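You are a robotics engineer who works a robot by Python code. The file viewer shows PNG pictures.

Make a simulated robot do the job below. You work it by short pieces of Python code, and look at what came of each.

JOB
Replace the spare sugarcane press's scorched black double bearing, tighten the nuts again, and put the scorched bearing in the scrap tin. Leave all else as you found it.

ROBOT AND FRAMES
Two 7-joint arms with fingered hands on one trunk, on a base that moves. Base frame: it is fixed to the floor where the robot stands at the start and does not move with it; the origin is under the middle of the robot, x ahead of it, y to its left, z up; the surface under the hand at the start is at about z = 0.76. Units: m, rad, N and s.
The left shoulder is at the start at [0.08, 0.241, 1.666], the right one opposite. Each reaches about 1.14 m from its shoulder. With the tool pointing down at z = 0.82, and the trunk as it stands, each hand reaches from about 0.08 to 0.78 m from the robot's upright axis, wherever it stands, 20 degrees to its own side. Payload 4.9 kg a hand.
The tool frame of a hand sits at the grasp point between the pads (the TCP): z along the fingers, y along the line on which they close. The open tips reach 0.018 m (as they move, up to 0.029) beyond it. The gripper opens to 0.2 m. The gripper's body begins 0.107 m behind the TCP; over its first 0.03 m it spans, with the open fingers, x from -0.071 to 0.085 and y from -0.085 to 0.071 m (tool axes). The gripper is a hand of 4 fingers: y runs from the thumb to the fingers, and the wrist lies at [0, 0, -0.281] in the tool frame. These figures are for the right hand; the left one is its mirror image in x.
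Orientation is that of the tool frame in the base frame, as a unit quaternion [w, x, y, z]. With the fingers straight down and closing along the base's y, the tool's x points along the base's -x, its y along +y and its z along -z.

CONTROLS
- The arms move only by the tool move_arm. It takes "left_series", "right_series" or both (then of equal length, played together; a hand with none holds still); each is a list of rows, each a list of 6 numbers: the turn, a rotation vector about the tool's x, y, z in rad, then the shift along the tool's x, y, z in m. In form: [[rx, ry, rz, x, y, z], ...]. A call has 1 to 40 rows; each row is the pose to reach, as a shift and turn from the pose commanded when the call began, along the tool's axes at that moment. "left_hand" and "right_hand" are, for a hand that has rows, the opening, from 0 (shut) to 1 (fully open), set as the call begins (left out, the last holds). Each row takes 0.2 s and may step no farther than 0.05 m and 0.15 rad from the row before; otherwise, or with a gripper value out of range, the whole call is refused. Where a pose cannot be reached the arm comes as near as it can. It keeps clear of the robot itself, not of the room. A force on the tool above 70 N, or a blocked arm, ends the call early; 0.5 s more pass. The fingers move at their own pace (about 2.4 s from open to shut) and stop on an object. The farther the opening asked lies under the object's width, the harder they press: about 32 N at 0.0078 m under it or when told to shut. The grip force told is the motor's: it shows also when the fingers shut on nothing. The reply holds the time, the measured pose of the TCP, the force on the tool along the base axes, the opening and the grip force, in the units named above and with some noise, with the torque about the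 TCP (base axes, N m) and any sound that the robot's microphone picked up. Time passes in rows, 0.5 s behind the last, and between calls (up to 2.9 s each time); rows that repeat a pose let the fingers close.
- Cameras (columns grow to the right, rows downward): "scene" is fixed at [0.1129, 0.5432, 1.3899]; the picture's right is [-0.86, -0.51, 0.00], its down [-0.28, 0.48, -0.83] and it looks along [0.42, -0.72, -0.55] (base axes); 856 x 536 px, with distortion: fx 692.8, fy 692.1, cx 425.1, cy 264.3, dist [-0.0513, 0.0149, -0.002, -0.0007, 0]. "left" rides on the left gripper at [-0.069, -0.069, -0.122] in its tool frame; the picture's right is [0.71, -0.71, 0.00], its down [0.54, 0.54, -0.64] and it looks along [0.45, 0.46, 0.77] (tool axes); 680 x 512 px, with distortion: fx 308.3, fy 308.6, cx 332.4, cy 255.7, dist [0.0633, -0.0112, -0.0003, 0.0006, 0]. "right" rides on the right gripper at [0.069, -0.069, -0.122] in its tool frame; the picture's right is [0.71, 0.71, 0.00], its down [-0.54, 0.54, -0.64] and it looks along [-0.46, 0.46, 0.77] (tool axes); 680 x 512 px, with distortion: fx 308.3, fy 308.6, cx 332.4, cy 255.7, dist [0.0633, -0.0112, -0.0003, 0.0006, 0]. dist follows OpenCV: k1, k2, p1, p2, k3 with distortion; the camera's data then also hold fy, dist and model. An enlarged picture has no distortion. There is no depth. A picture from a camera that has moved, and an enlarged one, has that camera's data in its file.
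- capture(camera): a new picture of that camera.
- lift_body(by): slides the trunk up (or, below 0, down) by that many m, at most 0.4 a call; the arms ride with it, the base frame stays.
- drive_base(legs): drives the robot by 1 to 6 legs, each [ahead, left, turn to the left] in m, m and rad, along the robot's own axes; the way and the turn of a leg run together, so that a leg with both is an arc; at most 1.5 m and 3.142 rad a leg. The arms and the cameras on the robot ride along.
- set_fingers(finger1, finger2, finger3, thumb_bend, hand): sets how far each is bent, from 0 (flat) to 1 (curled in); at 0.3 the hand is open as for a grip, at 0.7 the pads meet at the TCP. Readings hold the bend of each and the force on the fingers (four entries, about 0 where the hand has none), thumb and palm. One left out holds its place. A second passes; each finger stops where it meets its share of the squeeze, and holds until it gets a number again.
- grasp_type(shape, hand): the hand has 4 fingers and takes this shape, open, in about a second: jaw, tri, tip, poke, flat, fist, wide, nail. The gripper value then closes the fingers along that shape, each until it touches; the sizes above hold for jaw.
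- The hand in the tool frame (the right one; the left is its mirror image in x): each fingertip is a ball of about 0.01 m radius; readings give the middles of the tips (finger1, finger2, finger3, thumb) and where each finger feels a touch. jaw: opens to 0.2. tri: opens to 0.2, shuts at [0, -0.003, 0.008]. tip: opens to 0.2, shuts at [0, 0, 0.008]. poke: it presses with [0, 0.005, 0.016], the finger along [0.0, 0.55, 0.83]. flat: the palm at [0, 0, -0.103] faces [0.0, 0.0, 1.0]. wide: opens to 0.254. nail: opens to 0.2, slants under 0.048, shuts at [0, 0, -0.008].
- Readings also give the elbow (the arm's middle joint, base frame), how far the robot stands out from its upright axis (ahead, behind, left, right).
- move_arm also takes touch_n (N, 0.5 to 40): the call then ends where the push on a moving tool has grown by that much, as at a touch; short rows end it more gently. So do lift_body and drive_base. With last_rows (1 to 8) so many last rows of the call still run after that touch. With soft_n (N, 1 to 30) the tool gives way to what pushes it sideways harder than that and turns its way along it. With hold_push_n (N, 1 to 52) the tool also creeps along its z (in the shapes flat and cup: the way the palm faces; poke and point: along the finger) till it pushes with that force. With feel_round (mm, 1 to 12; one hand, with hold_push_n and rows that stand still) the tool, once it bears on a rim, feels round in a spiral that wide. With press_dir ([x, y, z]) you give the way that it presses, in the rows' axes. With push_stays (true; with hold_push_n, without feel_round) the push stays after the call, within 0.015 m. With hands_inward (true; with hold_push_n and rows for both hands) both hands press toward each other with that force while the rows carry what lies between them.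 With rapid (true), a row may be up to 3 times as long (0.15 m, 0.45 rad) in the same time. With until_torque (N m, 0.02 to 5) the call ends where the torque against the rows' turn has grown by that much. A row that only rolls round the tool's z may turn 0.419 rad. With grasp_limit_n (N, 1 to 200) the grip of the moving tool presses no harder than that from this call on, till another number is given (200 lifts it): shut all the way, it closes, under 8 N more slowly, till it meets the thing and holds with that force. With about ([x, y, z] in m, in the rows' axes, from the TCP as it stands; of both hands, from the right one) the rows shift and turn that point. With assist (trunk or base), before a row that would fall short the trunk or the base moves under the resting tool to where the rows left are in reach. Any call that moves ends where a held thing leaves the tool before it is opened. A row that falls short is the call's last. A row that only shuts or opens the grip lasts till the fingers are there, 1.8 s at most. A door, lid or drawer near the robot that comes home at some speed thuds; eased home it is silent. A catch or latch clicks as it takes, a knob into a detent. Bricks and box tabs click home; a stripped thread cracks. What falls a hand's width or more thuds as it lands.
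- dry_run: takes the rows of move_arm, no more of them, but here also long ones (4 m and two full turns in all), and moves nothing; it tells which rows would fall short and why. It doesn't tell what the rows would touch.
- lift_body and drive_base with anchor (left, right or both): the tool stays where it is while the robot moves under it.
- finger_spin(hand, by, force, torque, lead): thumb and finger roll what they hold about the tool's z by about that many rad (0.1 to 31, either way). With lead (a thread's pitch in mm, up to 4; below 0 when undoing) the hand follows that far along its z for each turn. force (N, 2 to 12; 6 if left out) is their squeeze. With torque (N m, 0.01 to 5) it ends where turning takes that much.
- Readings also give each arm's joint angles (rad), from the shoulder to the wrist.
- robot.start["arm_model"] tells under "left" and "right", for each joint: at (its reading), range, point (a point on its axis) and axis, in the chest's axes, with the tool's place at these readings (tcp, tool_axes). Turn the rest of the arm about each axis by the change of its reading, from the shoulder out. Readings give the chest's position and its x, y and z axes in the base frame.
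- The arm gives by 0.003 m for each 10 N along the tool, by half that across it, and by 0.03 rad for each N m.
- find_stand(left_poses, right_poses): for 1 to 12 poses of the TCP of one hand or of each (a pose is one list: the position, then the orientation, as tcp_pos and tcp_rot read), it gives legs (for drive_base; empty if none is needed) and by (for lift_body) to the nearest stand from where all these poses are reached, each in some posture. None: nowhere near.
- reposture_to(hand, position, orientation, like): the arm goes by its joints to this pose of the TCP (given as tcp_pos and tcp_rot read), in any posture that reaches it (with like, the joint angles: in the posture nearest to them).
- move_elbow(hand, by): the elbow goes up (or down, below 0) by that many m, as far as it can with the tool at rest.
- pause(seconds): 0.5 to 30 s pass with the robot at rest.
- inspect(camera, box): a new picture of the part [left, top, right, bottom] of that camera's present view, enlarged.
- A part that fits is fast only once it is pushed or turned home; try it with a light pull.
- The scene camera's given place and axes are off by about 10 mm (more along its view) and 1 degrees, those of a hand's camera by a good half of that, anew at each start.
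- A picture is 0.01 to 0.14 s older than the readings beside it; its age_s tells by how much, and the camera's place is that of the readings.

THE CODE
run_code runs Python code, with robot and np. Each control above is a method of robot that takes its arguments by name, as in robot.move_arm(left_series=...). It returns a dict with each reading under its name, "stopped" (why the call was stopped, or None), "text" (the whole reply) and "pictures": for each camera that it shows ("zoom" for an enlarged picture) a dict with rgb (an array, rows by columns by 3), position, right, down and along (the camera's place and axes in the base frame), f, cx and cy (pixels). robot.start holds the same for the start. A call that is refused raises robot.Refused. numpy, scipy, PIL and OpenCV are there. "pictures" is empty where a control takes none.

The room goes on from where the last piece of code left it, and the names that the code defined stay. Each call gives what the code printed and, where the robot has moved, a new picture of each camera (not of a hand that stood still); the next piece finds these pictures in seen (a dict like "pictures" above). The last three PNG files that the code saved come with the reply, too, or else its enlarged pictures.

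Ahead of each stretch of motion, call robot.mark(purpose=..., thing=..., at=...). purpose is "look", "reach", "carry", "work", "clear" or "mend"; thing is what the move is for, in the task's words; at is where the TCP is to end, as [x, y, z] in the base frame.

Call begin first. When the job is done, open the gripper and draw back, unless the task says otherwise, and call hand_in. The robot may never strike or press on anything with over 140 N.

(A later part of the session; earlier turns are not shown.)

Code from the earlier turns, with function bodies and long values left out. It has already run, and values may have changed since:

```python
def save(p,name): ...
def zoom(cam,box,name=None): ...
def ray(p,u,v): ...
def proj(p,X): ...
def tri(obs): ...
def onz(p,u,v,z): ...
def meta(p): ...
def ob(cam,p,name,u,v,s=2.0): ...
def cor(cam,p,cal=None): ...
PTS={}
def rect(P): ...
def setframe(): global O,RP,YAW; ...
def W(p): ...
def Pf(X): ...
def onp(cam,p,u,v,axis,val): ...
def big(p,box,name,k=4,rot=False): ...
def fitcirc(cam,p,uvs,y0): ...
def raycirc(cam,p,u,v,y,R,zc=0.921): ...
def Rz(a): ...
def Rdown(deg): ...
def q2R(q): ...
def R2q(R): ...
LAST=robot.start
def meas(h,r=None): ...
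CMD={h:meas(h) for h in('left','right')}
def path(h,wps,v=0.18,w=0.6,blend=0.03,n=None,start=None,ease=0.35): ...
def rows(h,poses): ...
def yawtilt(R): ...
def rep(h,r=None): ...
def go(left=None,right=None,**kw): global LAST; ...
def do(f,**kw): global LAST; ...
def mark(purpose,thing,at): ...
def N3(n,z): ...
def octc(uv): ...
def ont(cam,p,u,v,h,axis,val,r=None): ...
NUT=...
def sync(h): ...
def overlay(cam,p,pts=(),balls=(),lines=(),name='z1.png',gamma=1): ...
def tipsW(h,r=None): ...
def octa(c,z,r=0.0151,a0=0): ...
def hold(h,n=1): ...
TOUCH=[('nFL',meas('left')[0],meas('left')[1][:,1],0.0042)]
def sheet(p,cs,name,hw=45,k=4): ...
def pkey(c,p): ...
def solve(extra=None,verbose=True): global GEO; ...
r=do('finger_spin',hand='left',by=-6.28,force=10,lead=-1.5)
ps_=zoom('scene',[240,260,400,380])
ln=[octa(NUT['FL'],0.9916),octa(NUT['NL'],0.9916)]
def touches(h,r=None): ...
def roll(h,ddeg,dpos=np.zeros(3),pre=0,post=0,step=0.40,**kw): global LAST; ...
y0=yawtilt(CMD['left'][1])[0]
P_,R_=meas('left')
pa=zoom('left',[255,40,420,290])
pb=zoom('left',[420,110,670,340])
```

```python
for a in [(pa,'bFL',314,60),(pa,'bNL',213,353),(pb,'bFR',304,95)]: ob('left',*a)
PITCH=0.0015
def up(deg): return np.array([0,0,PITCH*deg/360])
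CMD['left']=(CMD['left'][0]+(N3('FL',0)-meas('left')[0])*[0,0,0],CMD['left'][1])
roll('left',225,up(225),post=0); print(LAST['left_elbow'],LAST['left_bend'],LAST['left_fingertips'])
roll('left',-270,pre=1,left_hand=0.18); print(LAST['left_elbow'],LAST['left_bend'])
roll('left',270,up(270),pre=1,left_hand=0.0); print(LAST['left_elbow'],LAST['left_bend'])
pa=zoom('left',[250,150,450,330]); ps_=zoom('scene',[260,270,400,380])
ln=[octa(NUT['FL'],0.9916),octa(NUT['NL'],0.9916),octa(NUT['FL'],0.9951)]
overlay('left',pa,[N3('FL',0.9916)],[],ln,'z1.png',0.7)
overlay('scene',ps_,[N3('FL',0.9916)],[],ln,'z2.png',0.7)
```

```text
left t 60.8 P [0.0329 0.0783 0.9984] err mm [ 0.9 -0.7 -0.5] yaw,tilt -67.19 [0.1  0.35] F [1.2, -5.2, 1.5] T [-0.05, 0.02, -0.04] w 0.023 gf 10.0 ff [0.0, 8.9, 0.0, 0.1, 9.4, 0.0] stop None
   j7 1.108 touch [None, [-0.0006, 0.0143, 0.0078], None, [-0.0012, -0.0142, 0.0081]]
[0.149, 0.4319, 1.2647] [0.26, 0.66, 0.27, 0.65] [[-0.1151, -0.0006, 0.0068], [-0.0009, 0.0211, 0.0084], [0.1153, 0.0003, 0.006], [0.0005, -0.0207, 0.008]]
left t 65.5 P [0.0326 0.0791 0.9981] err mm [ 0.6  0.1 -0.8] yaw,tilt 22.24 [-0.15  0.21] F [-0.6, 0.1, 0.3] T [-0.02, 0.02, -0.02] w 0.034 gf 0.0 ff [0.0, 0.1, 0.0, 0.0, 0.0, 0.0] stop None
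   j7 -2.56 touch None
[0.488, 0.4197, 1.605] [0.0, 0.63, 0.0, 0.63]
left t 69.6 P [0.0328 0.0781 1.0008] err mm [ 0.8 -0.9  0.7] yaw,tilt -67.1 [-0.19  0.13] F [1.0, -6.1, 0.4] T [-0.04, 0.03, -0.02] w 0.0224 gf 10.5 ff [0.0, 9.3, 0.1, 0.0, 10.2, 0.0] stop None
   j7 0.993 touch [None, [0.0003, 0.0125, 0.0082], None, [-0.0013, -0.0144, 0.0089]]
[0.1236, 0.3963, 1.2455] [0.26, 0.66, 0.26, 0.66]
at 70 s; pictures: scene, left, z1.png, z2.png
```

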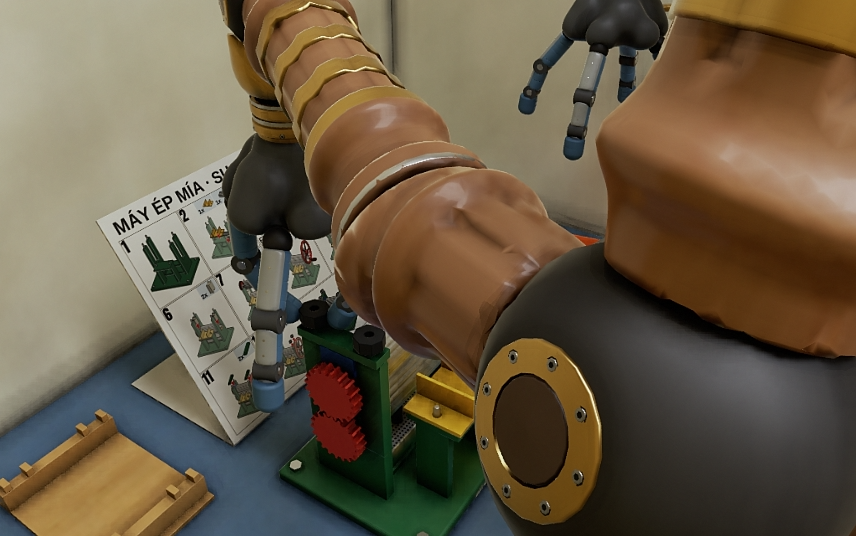

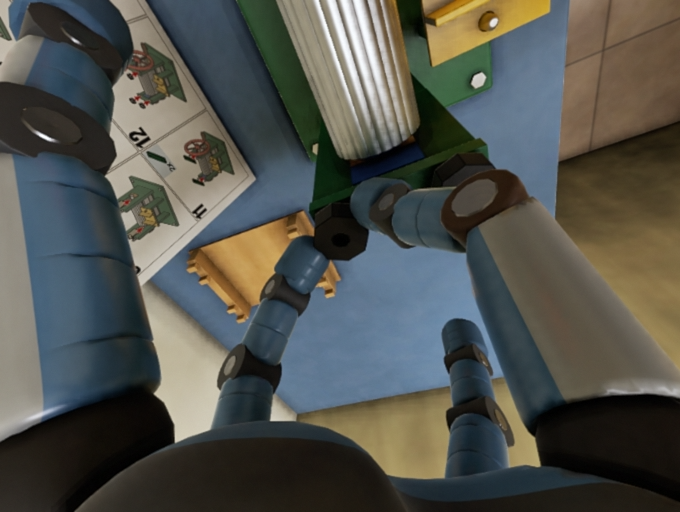

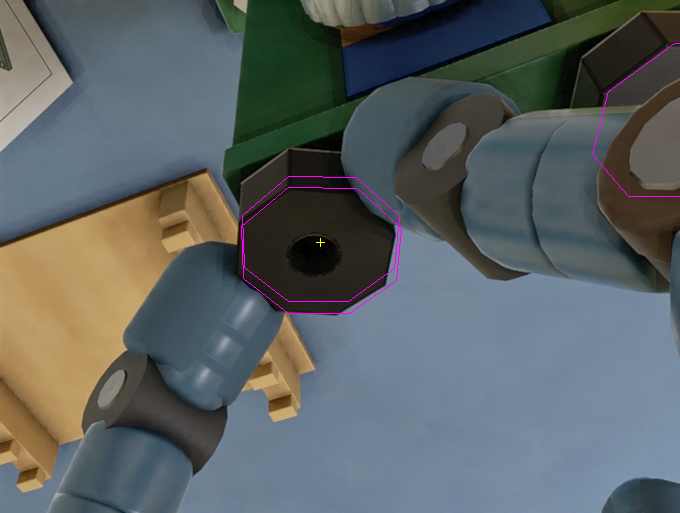

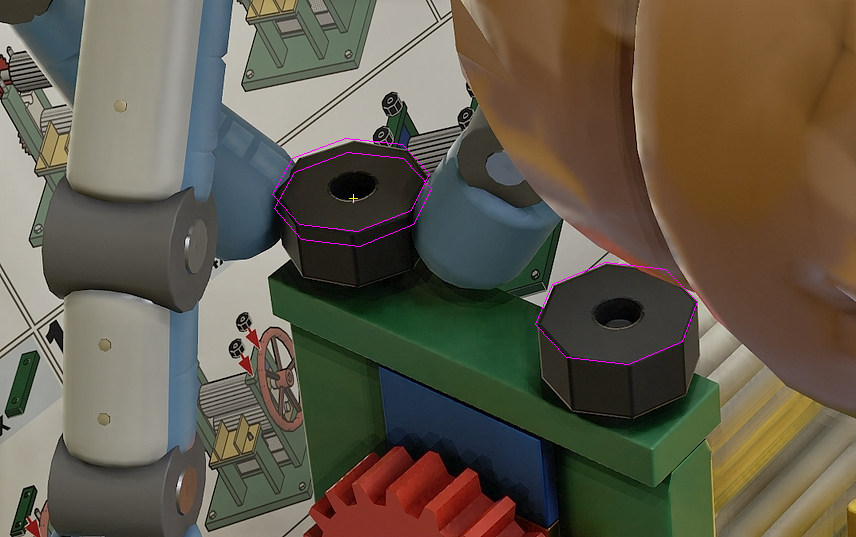

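```python
PULL=np.array([0,0,0.0012])
turned={'FL':360+225+270}
def fz(h): 
    r=LAST; return (r.get(h+'_mean force') or r[h+'_force'])[2]
r=roll('left',90,up(90)+PULL+[-0.0004,-0.0005,0],post=2); turned['FL']+=90; print(LAST['left_elbow'],fz('left'))
if fz('left')<-1.2:
    roll('left',-225,-PULL,pre=1,left_hand=0.18); print(LAST['left_elbow'])
    roll('left',225,up(225)+PULL,pre=1,post=2,left_hand=0.0); turned['FL']+=225; print(LAST['left_elbow'],fz('left'))
pa=zoom('left',[250,150,450,330]); ps_=zoom('scene',[260,270,400,380])
zt=0.9916+PITCH*turned['FL']/360
ln=[octa(NUT['FL'],zt)]
overlay('left',pa,[N3('FL',zt)],[],ln,'z1.png',0.7)
overlay('scene',ps_,[N3('FL',zt)],[],ln,'z2.png',0.7)
```

```text
left t 71.1 P [0.033  0.0793 1.0002] err mm [ 1.4  0.8 -1.4] yaw,tilt 23.16 [-0.17  0.32] F [3.1, -1.8, -3.9] T [-0.03, -0.06, -0.05] w 0.0225 gf 9.7 ff [0.0, 7.4, 0.0, 0.0, 10.4, 0.0] stop None
   j7 2.391 touch [None, [0.0012, 0.0134, 0.008], None, [-0.0003, -0.0152, 0.0091]]
[0.0908, 0.3363, 1.2262] -2.79
left t 75.2 P [0.0309 0.0795 1.0007] err mm [-0.7  1.1  0.3] yaw,tilt 157.36 [-0.  0.] F [0.0, 1.0, -0.2] T [-0.01, 0.04, 0.03] w 0.0351 gf 0.0 ff [0.1, 0.0, 0.1, 0.0, 0.0, 0.0] stop None
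   j7 -0.609 touch None
[0.3713, 0.5202, 1.4658]
left t 78.9 P [0.033  0.079  1.0025] err mm [ 1.4  0.5 -0.1] yaw,tilt 22.82 [-0.27  0.19] F [2.5, -3.4, -1.2] T [-0.01, -0.03, -0.02] w 0.0219 gf 10.2 ff [0.0, 7.8, 0.0, 0.0, 11.5, 0.0] stop None
   j7 2.461 touch [None, [0.0012, 0.013, 0.0064], None, [0.0002, -0.0145, 0.0079]]
[0.1026, 0.3644, 1.2345] -0.49
at 79 s; pictures: scene, left, z1.png, z2.png
```

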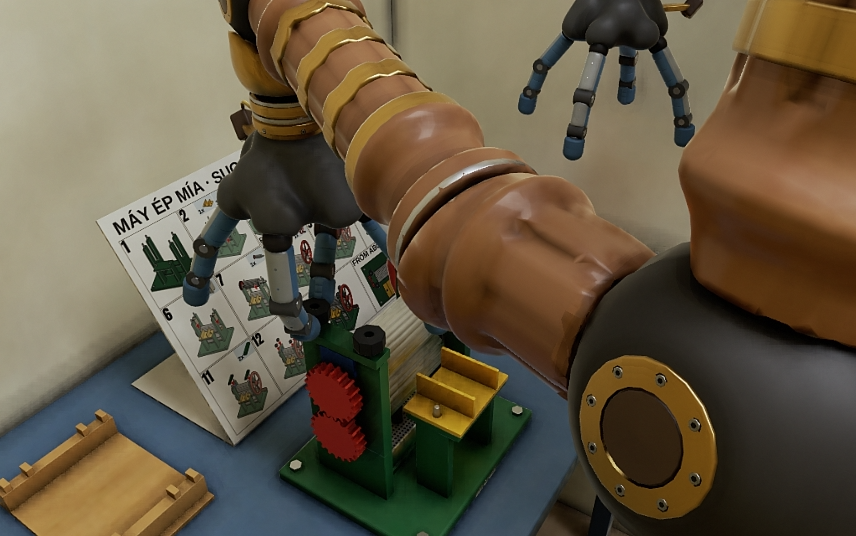

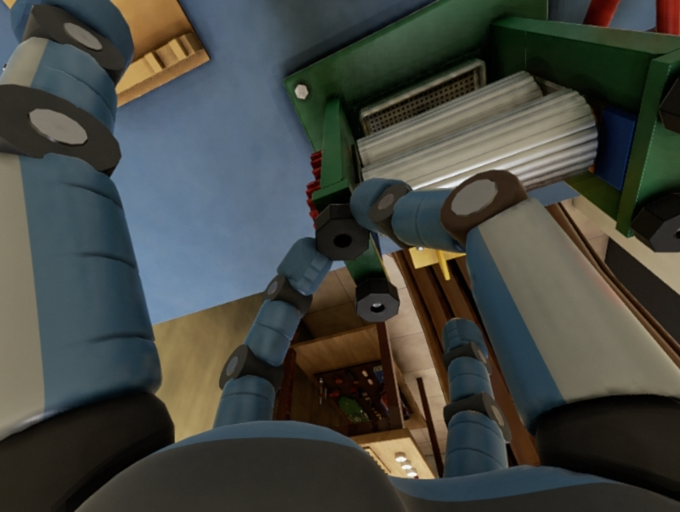

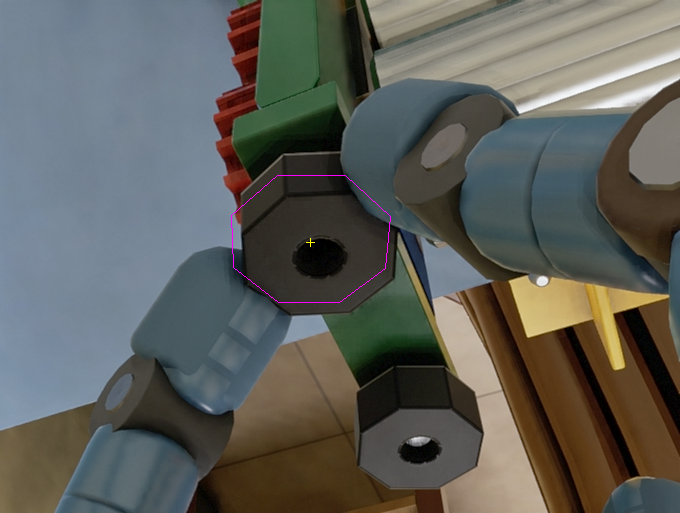

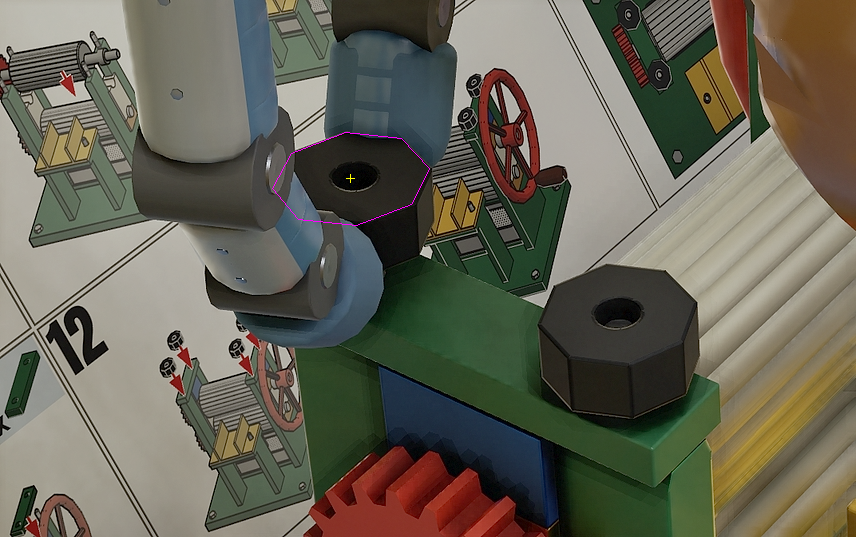

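```python
p0,R_=CMD['left']
r=go(left=[(p0+[0,0,0.001*k],R_) for k in (1,2,3,3,3)],touch_n=5); print(fz('left'),LAST['left_touch'])
pa=zoom('left',[250,150,450,330]); ps_=zoom('scene',[260,270,400,380])
overlay('left',pa,[N3('FL',zt)],[],ln+[octa(NUT['NL'],0.9916)],'z1.png',0.7)
overlay('scene',ps_,[N3('FL',zt)],[],ln,'z2.png',0.7)
```

```text
left t 80.3 P [0.0322 0.0784 1.0057] err mm [ 0.6 -0.1  0.1] yaw,tilt 22.69 [-0.25  0.07] F [1.1, -2.4, -1.0] T [-0.07, -0.03, -0.05] w 0.0221 gf 9.8 ff [0.1, 8.2, 0.0, 0.0, 11.1, 0.0] stop None
["left joints allow a turn about the tool's z of: [6.283, -0.524]"]
-1.05 [None, [-0.0005, 0.0144, 0.0084], None, [0.0002, -0.0143, 0.008]]
at 80 s; pictures: scene, z1.png, z2.png
```

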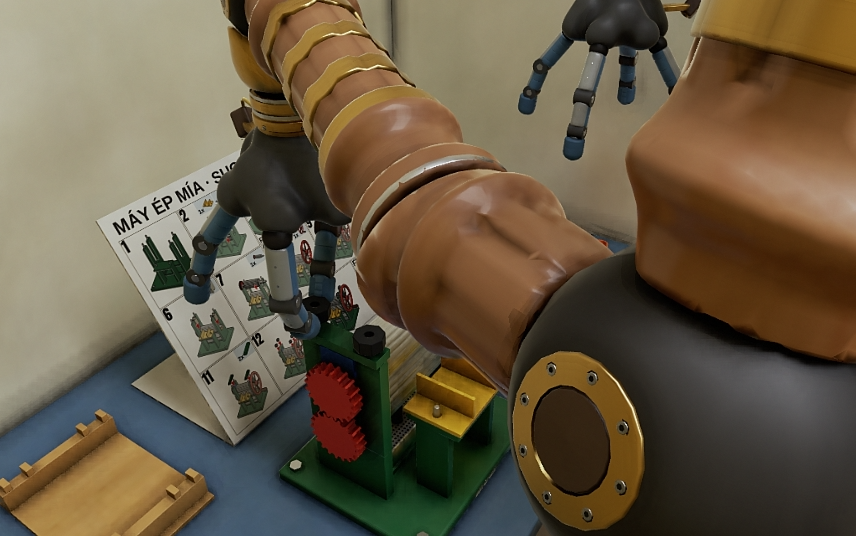

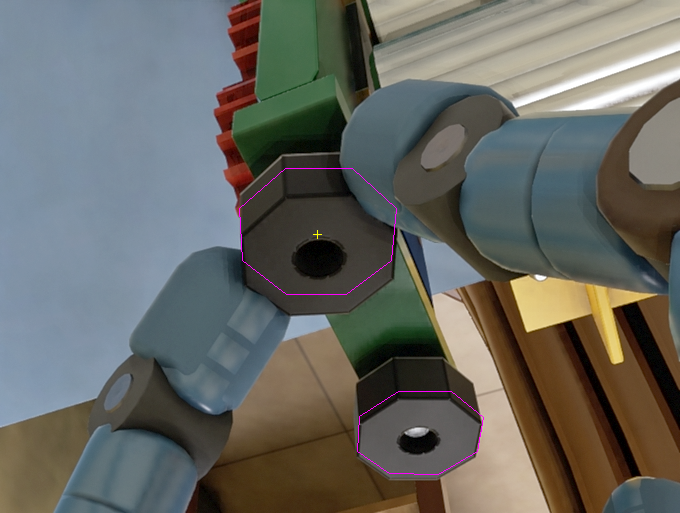

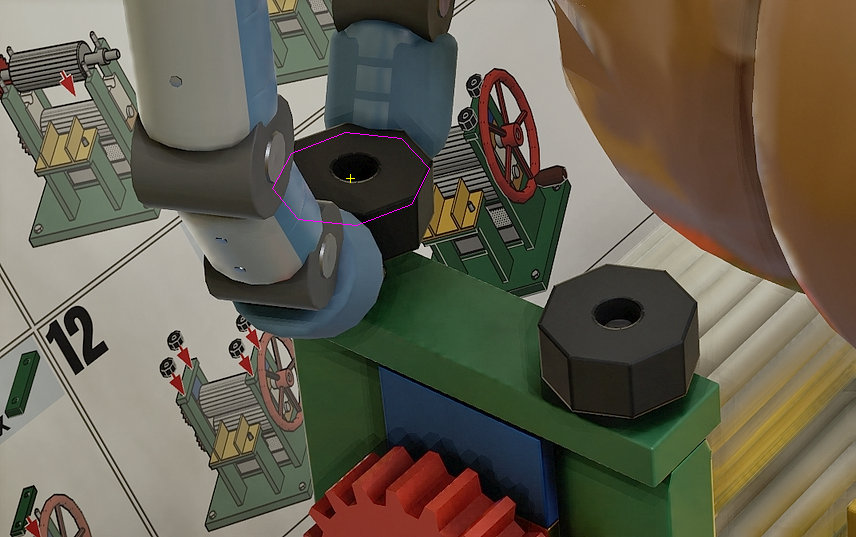

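```python
SPOT={'FL':np.array([-0.015,0.24]),'NL':np.array([-0.085,0.24]),'capL':np.array([-0.05,0.32]),'blueL':np.array([-0.05,0.39])}
def S3(n,z): return W([*SPOT[n],z])
mark('carry','far left nut',S3('FL',0.781))
p0,R_=CMD['left']
a=path('left',[(p0+[0,0,0.016],None)],v=0.03,ease=0.1)
b=path('left',[(p0+[0,0,0.035],None),(W([0.0,0.20,1.03]),None),(S3('FL',0.93),Rdown(0)),(S3('FL',0.792),Rdown(0))],start=a[-1],v=0.2,blend=0.05)
go(left=a+b); print(len(a+b),LAST['left_elbow'])
p0,R_=CMD['left']
go(left=[(p0-[0,0,0.002*k],R_) for k in range(1,9)],touch_n=2); print(LAST['left_fingertips'],LAST['left_touch'])
pa=zoom('left',[250,150,450,330],'z1.png')
```

```text
left t 84.0 P [-0.0132  0.2403  0.7919] err mm [ 1.8  0.2 -0.1] yaw,tilt 0.13 [-0.   -0.11] F [-0.1, -0.3, 0.2] T [0.03, 0.01, -0.01] w 0.0229 gf 10.1 ff [0.1, 9.0, 0.1, 0.0, 9.0, 0.0] stop None
["left joints allow a turn about the tool's z of: [5.585, -1.047]"]
17 [0.1237, 0.4966, 1.299]
left t 86.1 P [-0.0144  0.241   0.7801] err mm [0. 0. 0.] yaw,tilt 0.13 [-0.12 -0.11] F [0.1, -0.7, 1.8] T [0.02, 0.0, 0.05] w 0.0229 gf 10.3 ff [0.0, 9.6, 0.0, 0.1, 10.0, 0.1] stop stopped in row 8 (left hand): the force on the tool changed by as much as was asked; the commanded pose now lies on the row's line, as far along as the tool got
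["left joints allow a turn about the tool's z of: [5.585, -1.222]", "stopped in row 8 (left hand): the force on the tool changed by as much as was asked; the commanded pose now lies on the row's line, as far along as the tool got"]
[[-0.1154, 0.0003, 0.0053], [0.0013, 0.021, 0.0087], [0.1164, -0.0002, 0.0071], [0.0001, -0.0198, 0.0078]] [None, [0.0012, 0.0147, 0.0076], None, [0.0005, -0.0137, 0.0078]]
at 86 s; pictures: scene, left, z1.png
```

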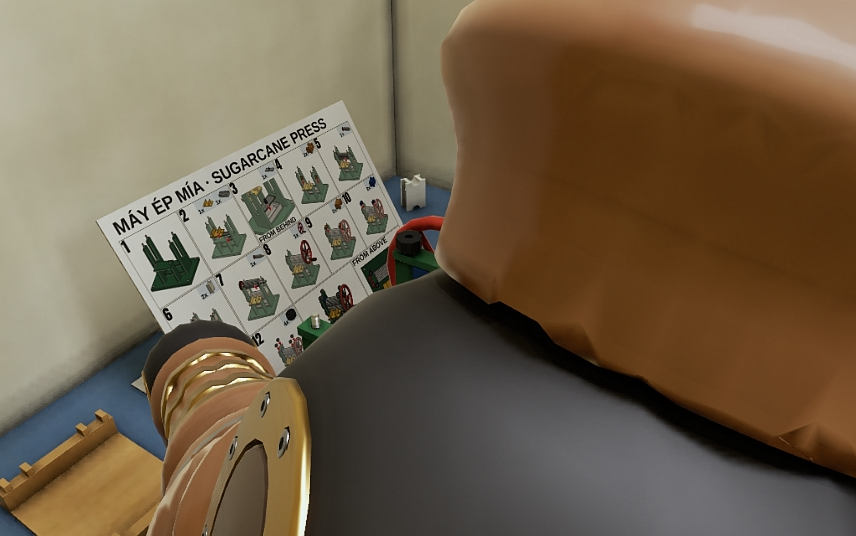

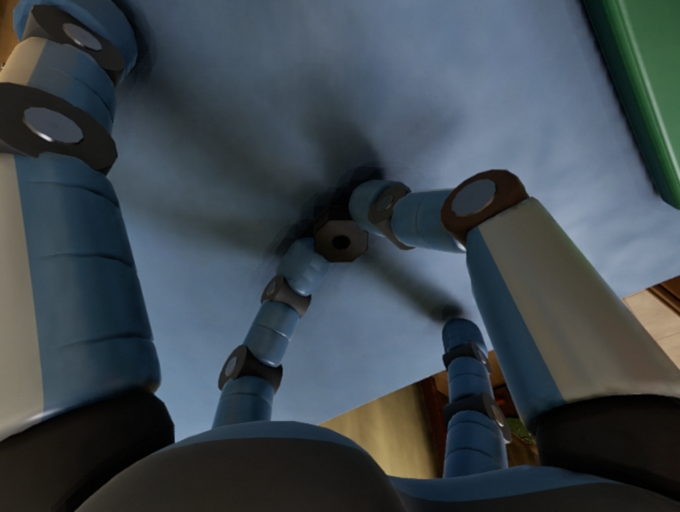

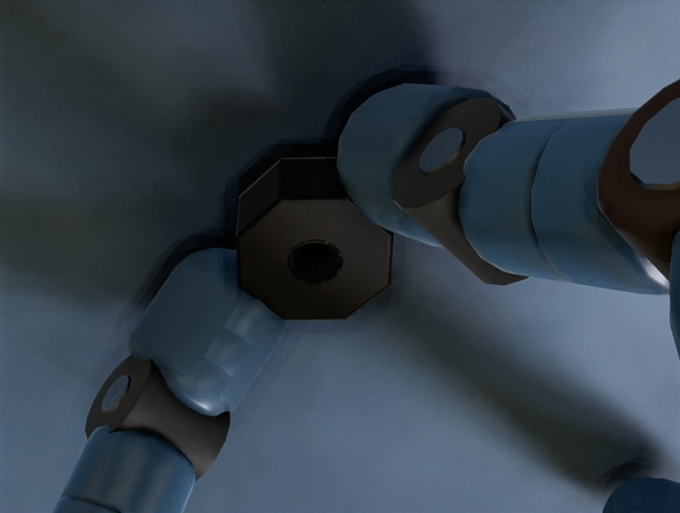

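```python
PUT={'FL':meas('left')}
CMD['left']=(meas('left')[0],Rdown(0))
mark('clear','far left nut',S3('FL',0.85))
p0,R_=CMD['left']
go(left=hold('left')+path('left',[(p0+[0,0,0.03],None)],n=2),left_hand=0.21)
pa=zoom('left',[250,120,450,300],'z2.png'); print(onp('left',pa,340,256,2,0.7755))
mark('reach','near left nut',N3('NL',0.9945))
go(left=path('left',[(W([-0.018,0.235,1.04]),None),(N3('NL',1.045),Rdown(-22.5)),(N3('NL',1.012),Rdown(-22.5))],v=0.22,blend=0.04))
sync('left')
go(left=path('left',[(N3('NL',0.9955),Rdown(-22.5))],n=3))
go(left=hold('left'),left_hand=0.0,grasp_limit_n=25); print(LAST['left_touch'])
pa=zoom('left',[250,150,450,330])
overlay('left',pa,[N3('NL',0.9916)],[],[octa(NUT['NL'],0.9916)],'z1.png',0.7)
```

```text
left t 88.7 P [-0.0129  0.2406  0.8085] err mm [ 1.5 -0.4 -1.6] yaw,tilt 0.13 [-0.11  0.  ] F [0.1, 0.0, -0.2] T [0.02, 0.0, 0.01] w 0.041 gf 0.1 ff [0.0, 0.0, 0.0, 0.0, 0.0, 0.0] stop None
["left joints allow a turn about the tool's z of: [5.585, -1.047]"]
[-0.0177  0.2378  0.7755]
left t 91.7 P [-0.0315  0.0783  1.0121] err mm [ 0.4 -0.7  0.1] yaw,tilt -22.42 [-0.25 -0.06] F [-0.3, -0.2, -0.2] T [-0.04, -0.05, 0.02] w 0.041 gf 0.1 ff [0.0, 0.1, 0.0, 0.0, 0.0, 0.1] stop None
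["left joints allow a turn about the tool's z of: [5.934, -1.222]"]
left t 92.7 P [-0.0333  0.0795  0.9942] err mm [-1.3  0.5 -1.3] yaw,tilt -22.42 [-0.25 -0.06] F [1.1, 1.3, -0.4] T [0.0, 0.02, 0.02] w 0.041 gf 0.1 ff [0.1, 0.0, 0.1, 0.1, 0.1, 0.0] stop None
["left joints allow a turn about the tool's z of: [5.934, -1.222]"]
left t 94.2 P [-0.0333  0.0792  0.9938] err mm [-1.3  0.2 -1.7] yaw,tilt -22.42 [-0.25 -0.06] F [0.5, -0.7, -0.2] T [-0.03, 0.0, -0.01] w 0.0227 gf 24.0 ff [0.1, 22.7, 0.0, 0.0, 22.8, 0.0] stop None
["left joints allow a turn about the tool's z of: [5.934, -1.222]"]
[None, [0.0008, 0.0126, 0.0078], None, [0.0002, -0.0154, 0.0073]]
at 94 s; pictures: scene, left, z2.png, z1.png
```

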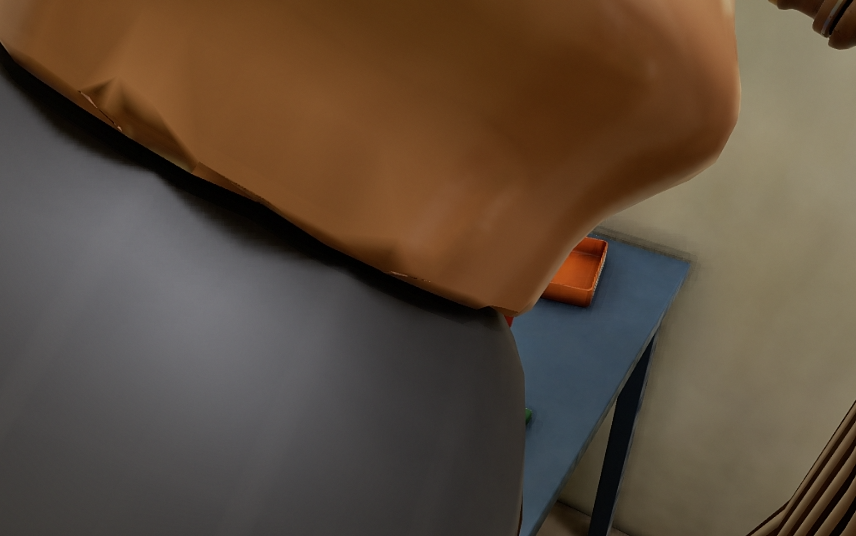

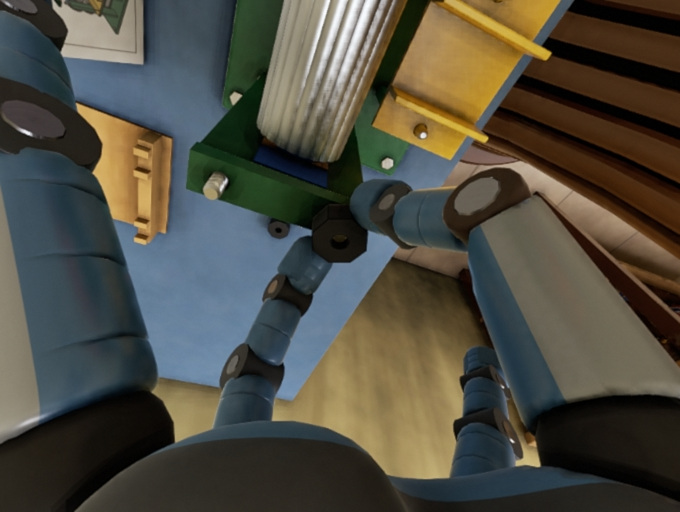

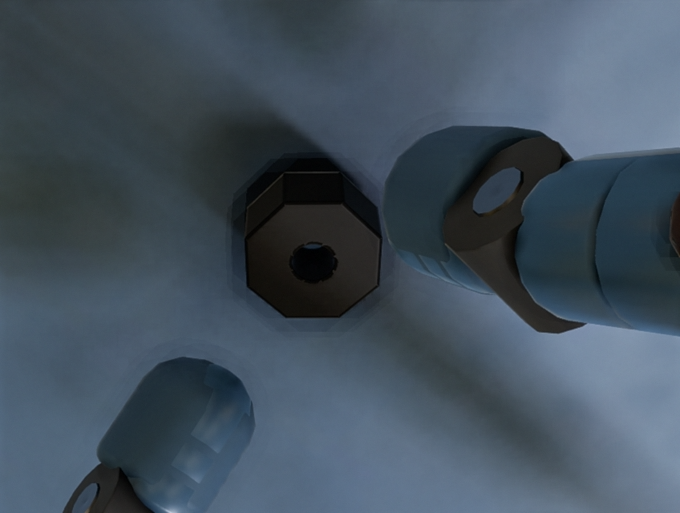

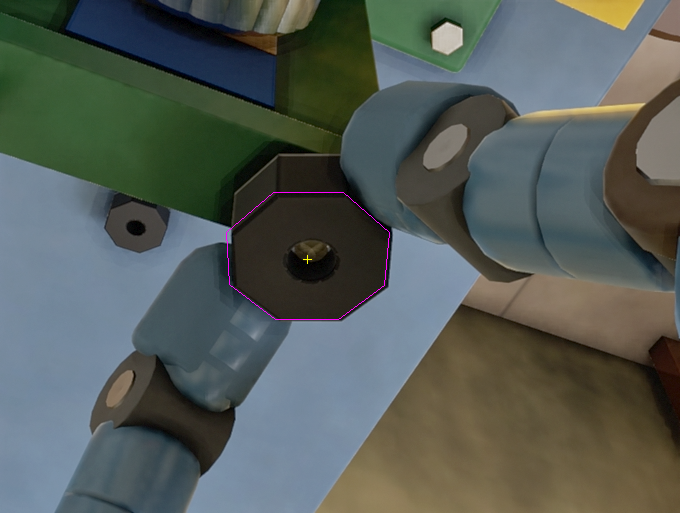

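```python
P_,R_=meas('left'); TOUCH.append(('nNL',P_,R_[:,1],-0.0014)); ob('left',pa,'nNL',312,261); ob('left',pa,'bNL',447,37)
mark('work','near left nut',N3('NL',1.0))
turned['NL']=0
for d in (2,3,5):
    roll('left',d,up(d),post=1); turned['NL']+=d
    p=zoom('left',[250,150,450,330],'z%d.png'%(1+[2,3,5].index(d)))
```

```text
left t 95.8 P [-0.0333  0.0793  0.9943] err mm [-1.3  0.3 -1.2] yaw,tilt -20.89 [-0.09  0.14] F [-0.4, -0.6, -3.2] T [0.03, 0.01, -0.02] w 0.0224 gf 25.4 ff [0.1, 21.5, 0.1, 0.0, 22.3, 0.0] stop None
   j7 2.225 touch [None, [-0.0003, 0.0128, 0.0083], None, [-0.0006, -0.0155, 0.0076]]
left t 96.5 P [-0.0333  0.0792  0.9944] err mm [-1.3  0.2 -1.1] yaw,tilt -17.61 [-0.23  0.04] F [-1.0, 0.5, -3.1] T [0.0, 0.01, -0.06] w 0.0224 gf 25.1 ff [0.0, 21.5, 0.0, 0.0, 22.0, 0.0] stop None
   j7 2.267 touch [None, [0.0, 0.0126, 0.0071], None, [0.0, -0.0152, 0.0082]]
left t 97.1 P [-0.0333  0.0792  0.9945] err mm [-1.3  0.2 -1. ] yaw,tilt -12.98 [-0.1   0.13] F [-1.6, -0.3, -2.8] T [0.03, -0.01, -0.04] w 0.0224 gf 25.0 ff [0.0, 21.4, 0.0, 0.0, 22.0, 0.0] stop None
   j7 2.321 touch [None, [-0.0004, 0.0131, 0.008], None, [0.0009, -0.0148, 0.008]]
at 97 s; pictures: scene, left, z1.png, z2.png, z3.png
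```

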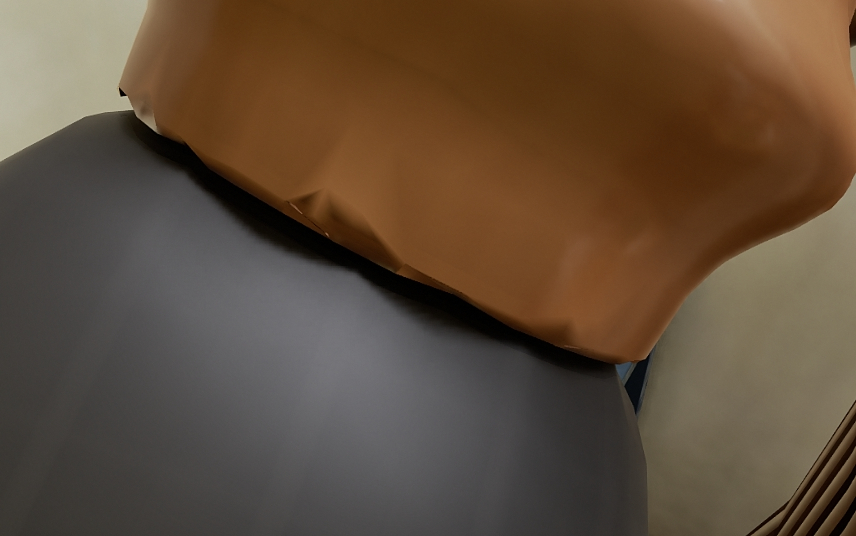

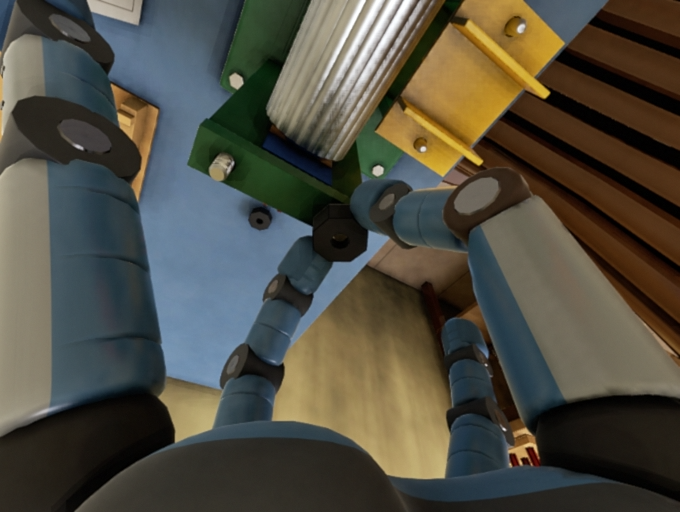

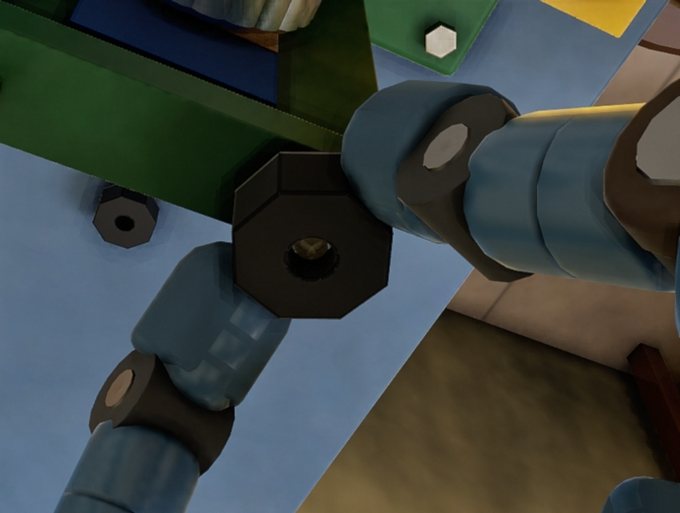

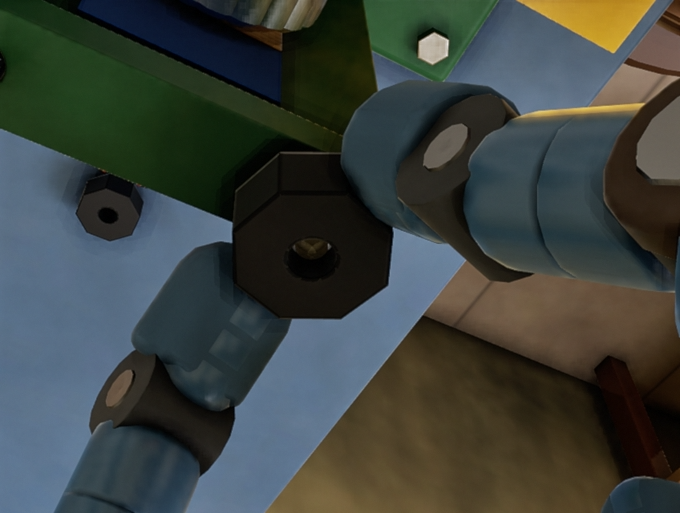

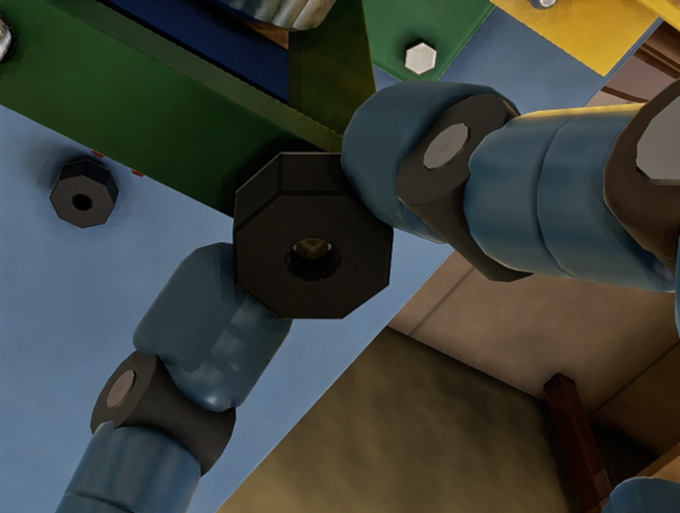

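```python
roll('left',35,up(35),grasp_limit_n=10); turned['NL']+=35
for k in range(3):
    roll('left',-360,pre=1,left_hand=0.18)
    roll('left',360,up(360)+(PULL*1.3 if k==2 else 0),pre=1,post=(2 if k==2 else 0),left_hand=0.0); turned['NL']+=360
print(fz('left'),LAST['left_elbow'])
pa=zoom('left',[250,150,450,330]); 
zt=0.9916+PITCH*turned['NL']/360
overlay('left',pa,[N3('NL',zt)],[],[octa(NUT['NL'],zt)],'z1.png',0.7)
```

```text
left t 98.2 P [-0.0325  0.0791  0.9961] err mm [-0.5  0.1  0.4] yaw,tilt 22.82 [0.09 0.13] F [-1.8, -1.5, 0.2] T [0.01, 0.0, 0.01] w 0.0221 gf 10.4 ff [0.0, 9.9, 0.1, 0.0, 10.5, 0.0] stop None
   j7 2.766 touch [None, [0.0013, 0.0136, 0.0081], None, [0.0005, -0.0151, 0.0081]]
left t 103.8 P [-0.0322  0.0794  0.9962] err mm [-0.2  0.4  0.5] yaw,tilt 22.46 [-0.11 -0.02] F [-0.3, 0.3, 0.5] T [-0.02, 0.01, 0.01] w 0.0365 gf 0.1 ff [0.0, 0.1, 0.0, 0.0, 0.0, 0.0] stop None
   j7 -2.459 touch None
left t 108.6 P [-0.0325  0.0794  0.9975] err mm [-0.5  0.4  0.3] yaw,tilt 22.69 [-0.15  0.21] F [0.6, 1.3, 2.4] T [-0.05, -0.04, -0.06] w 0.0259 gf 9.9 ff [0.0, 9.2, 0.2, 0.0, 8.3, 0.0] stop None
   j7 2.587 touch [None, [0.0002, 0.0116, 0.0079], None, [0.0001, -0.016, 0.007]]
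left t 113.7 P [-0.033   0.0803  0.9971] err mm [-1.   1.3 -0.1] yaw,tilt 22.24 [-0.25  0.07] F [0.9, 0.3, -0.6] T [0.0, 0.0, 0.0] w 0.0363 gf 0.0 ff [0.0, 0.0, 0.0, 0.1, 0.0, 0.0] stop None
   j7 -2.463 touch None
left t 118.7 P [-0.0334  0.08    0.9984] err mm [-1.4  1.  -0.3] yaw,tilt 22.69 [-0.34 -0.06] F [0.6, -1.9, -0.6] T [-0.05, -0.01, -0.06] w 0.0235 gf 10.1 ff [0.1, 8.1, 0.0, 0.0, 10.1, 0.0] stop None
   j7 2.594 touch [None, [-0.0007, 0.0127, 0.0078], None, [-0.0013, -0.0156, 0.0075]]
left t 123.7 P [-0.0336  0.0792  0.9986] err mm [-1.6  0.2 -0.1] yaw,tilt 21.99 [-0.02  0.11] F [-0.4, -0.3, 0.5] T [-0.04, 0.04, 0.02] w 0.0353 gf 0.0 ff [0.0, 0.1, 0.0, 0.1, 0.0, 0.0] stop None
   j7 -2.466 touch None
left t 128.8 P [-0.0319  0.0798  1.0004] err mm [ 0.1  0.8 -1.3] yaw,tilt 22.82 [-0. -0.] F [2.4, -0.9, 0.0] T [0.0, 0.0, 0.05] w 0.0228 gf 10.0 ff [0.1, 9.0, 0.0, 0.1, 10.5, 0.0] stop None
   j7 2.59 touch [None, [0.0, 0.0113, 0.0081], None, [-0.0003, -0.0166, 0.0082]]
-0.26 [0.0677, 0.4107, 1.2472]
at 129 s; pictures: scene, left, z1.png
```

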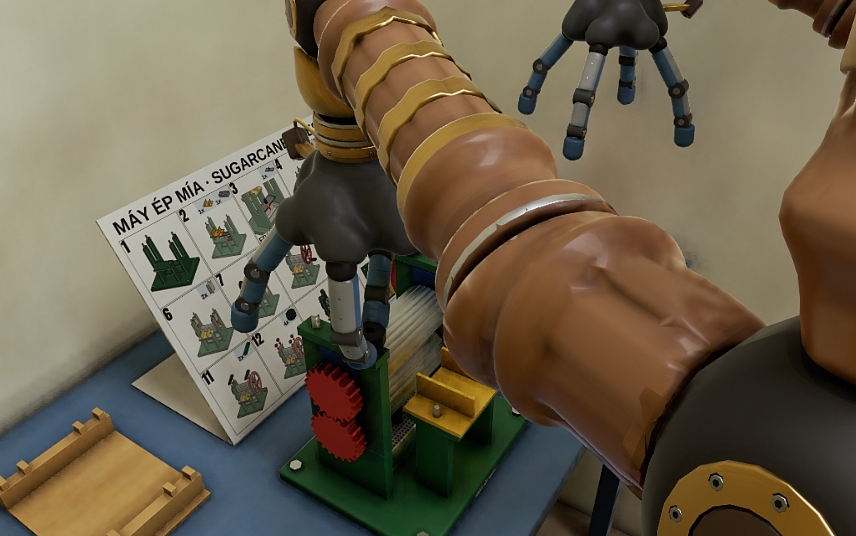

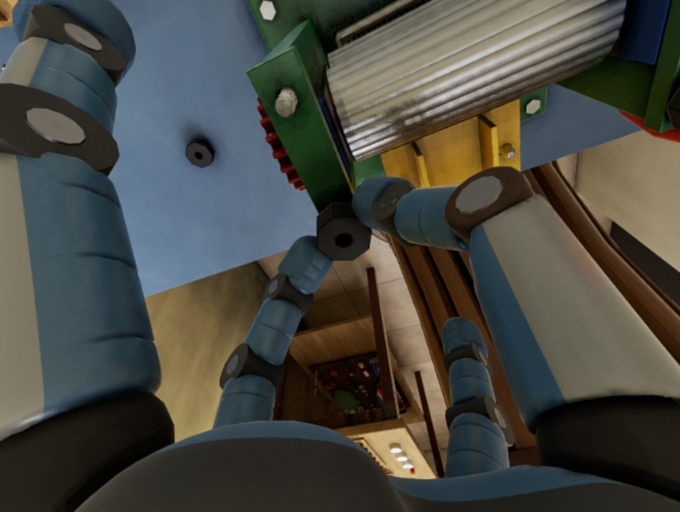

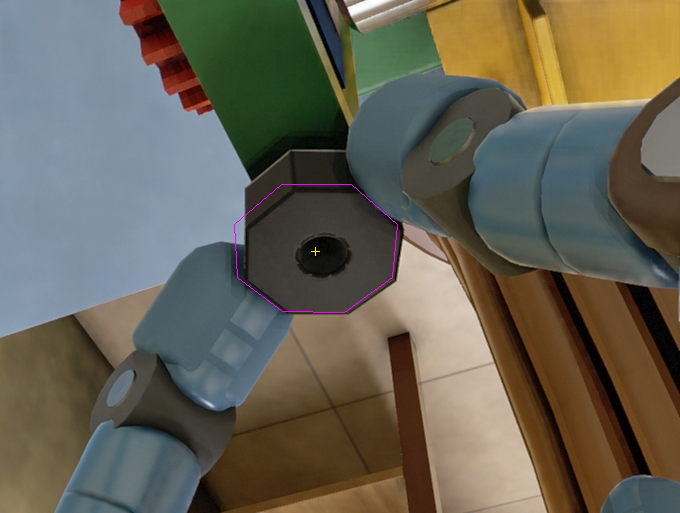

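```python
def carry_down(h,name,wps,zhover,lift=0.016,tn=2,v=0.2,depth=0.02):
    p0,R_=CMD[h]
    a=path(h,[(p0+[0,0,lift],None)],v=0.03,ease=0.1) if lift>0 else []
    b=path(h,wps,start=a[-1] if a else None,v=v,blend=0.05)
    r=go(**{h:a+b})
    if r['stopped']: return r
    p0,R_=CMD[h]
    r=go(**{h:[(p0-[0,0,0.002*k],R_) for k in range(1,int(depth/0.002)+1)]},touch_n=tn)
    CMD[h]=(np.r_[p0[:2],meas(h)[0][2]],R_)
    PUT[name]=meas(h); return r
p0,R_=CMD['left']
mark('carry','near left nut',S3('NL',0.781))
r=go(left=[(p0+[0,0,0.001*k],R_) for k in (1.5,3,4.5)],touch_n=4)
if not r['stopped'] and r['left_force'][2]>-3:
    p0,R_=CMD['left']
    carry_down('left','NL',[(p0+[0,0,0.032],None),(W([-0.07,0.20,1.03]),None),(S3('NL',0.93),Rdown(0)),(S3('NL',0.786),Rdown(0))],0.786,lift=0.012)
pa=zoom('left',[250,150,450,330],'z1.png')
```

```text
left t 129.9 P [-0.0315  0.0804  1.0059] err mm [ 0.5  1.4 -0.3] yaw,tilt 22.46 [0.09 0.13] F [1.2, -1.6, -1.3] T [-0.04, -0.05, 0.0] w 0.0227 gf 10.1 ff [0.0, 8.6, 0.0, 0.1, 10.5, 0.1] stop None
["left joints allow a turn about the tool's z of: [6.283, -0.349]"]
left t 134.0 P [-0.0862  0.2417  0.7845] err mm [-1.1  1.7 -1.5] yaw,tilt 0.13 [ 0.23 -0.  ] F [0.0, -0.3, -0.4] T [-0.01, 0.01, 0.01] w 0.0237 gf 10.2 ff [0.1, 9.3, 0.1, 0.1, 9.5, 0.0] stop None
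["left joints allow a turn about the tool's z of: [5.411, -0.873]"]
left t 135.5 P [-0.085   0.2401  0.78  ] err mm [0. 0. 0.] yaw,tilt 0.13 [ 0.23 -0.12] F [-0.6, -0.6, 1.2] T [0.01, 0.01, -0.03] w 0.0237 gf 10.3 ff [0.0, 10.5, 0.0, 0.0, 8.9, 0.0] stop stopped in row 5 (left hand): the force on the tool changed by as much as was asked; the commanded pose now lies on the row's line, as far along as the tool got
["left joints allow a turn about the tool's z of: [5.411, -0.873]", "stopped in row 5 (left hand): the force on the tool changed by as much as was asked; the commanded pose now lies on the row's line, as far along as the tool got"]
at 136 s; pictures: scene, left, z1.png
```

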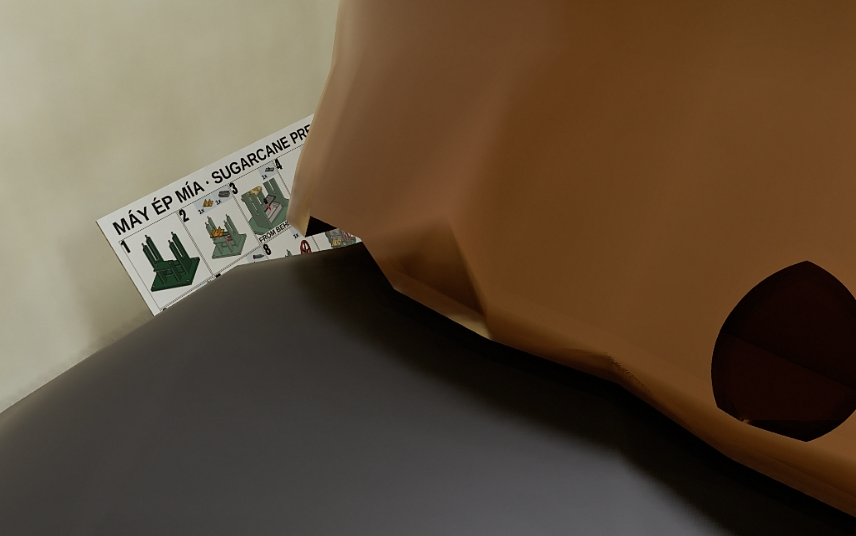

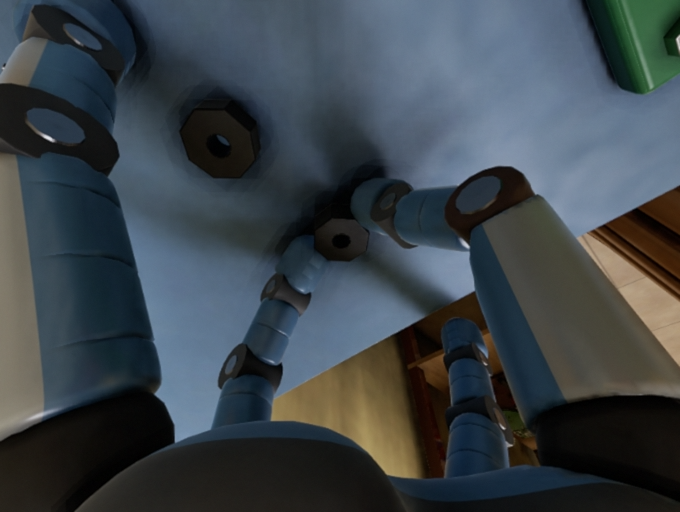

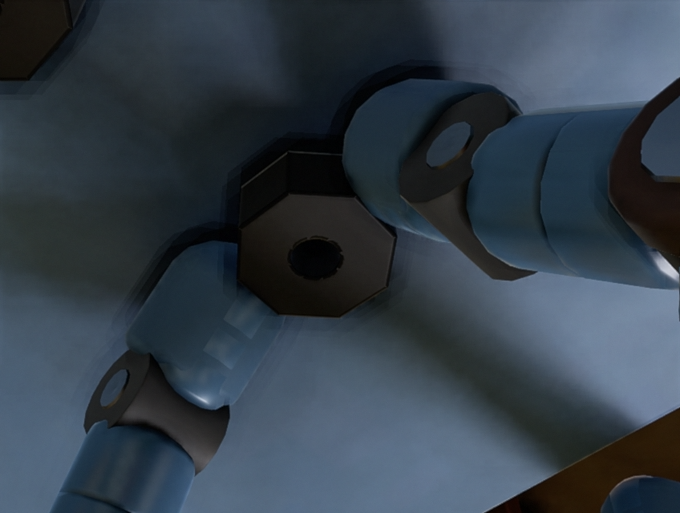

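```python
def release(h,w,dz=0.03,n=2):
    p0,R_=CMD[h]
    return go(**{h:hold(h)+path(h,[(p0+[0,0,dz],None)],n=n),h+'_hand':w})
mark('clear','near left nut',S3('NL',0.81))
release('left',0.21)
pa=zoom('left',[170,80,450,290],'z2.png'); PICN=pa
mark('reach','left cap',W([0,0.079,0.979]))
go(left=path('left',[(W([-0.08,0.235,1.03]),None),(W([0,0.079,1.04]),Rdown(0)),(W([0,0.079,1.0]),Rdown(0))],v=0.22,blend=0.04)+[(W([0,0.079,1.0]),Rdown(0))])
pa=zoom('left',[220,120,470,350])
def box(c,hx,hy,z): return [W([c[0]+a*hx,c[1]+b*hy,z]) for a,b in((1,1),(1,-1),(-1,-1),(-1,1),(1,1))]
overlay('left',pa,[N3('FL',0.988),N3('NL',0.988)],[],[box([0,0.079],0.0465,0.011,0.9736)],'z1.png',0.7)
```

```text
left t 137.4 P [-0.0864  0.2399  0.809 ] err mm [-1.4 -0.1 -1. ] yaw,tilt 0.13 [ 0.11 -0.  ] F [-0.8, -0.7, 0.6] T [-0.01, -0.01, 0.02] w 0.0422 gf 0.1 ff [0.0, 0.1, 0.0, 0.0, 0.0, 0.0] stop None
["left joints allow a turn about the tool's z of: [5.411, -0.873]"]
left t 140.4 P [-0.0018  0.0804  0.9996] err mm [-1.7  1.4 -0.4] yaw,tilt 0.02 [0.   0.11] F [-0.2, 1.3, 0.3] T [-0.02, 0.0, 0.0] w 0.0422 gf 0.1 ff [0.0, 0.0, 0.1, 0.1, 0.0, 0.0] stop None
["left joints allow a turn about the tool's z of: [6.283, -0.873]"]
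at 140 s; pictures: scene, left, z2.png, z1.png
```

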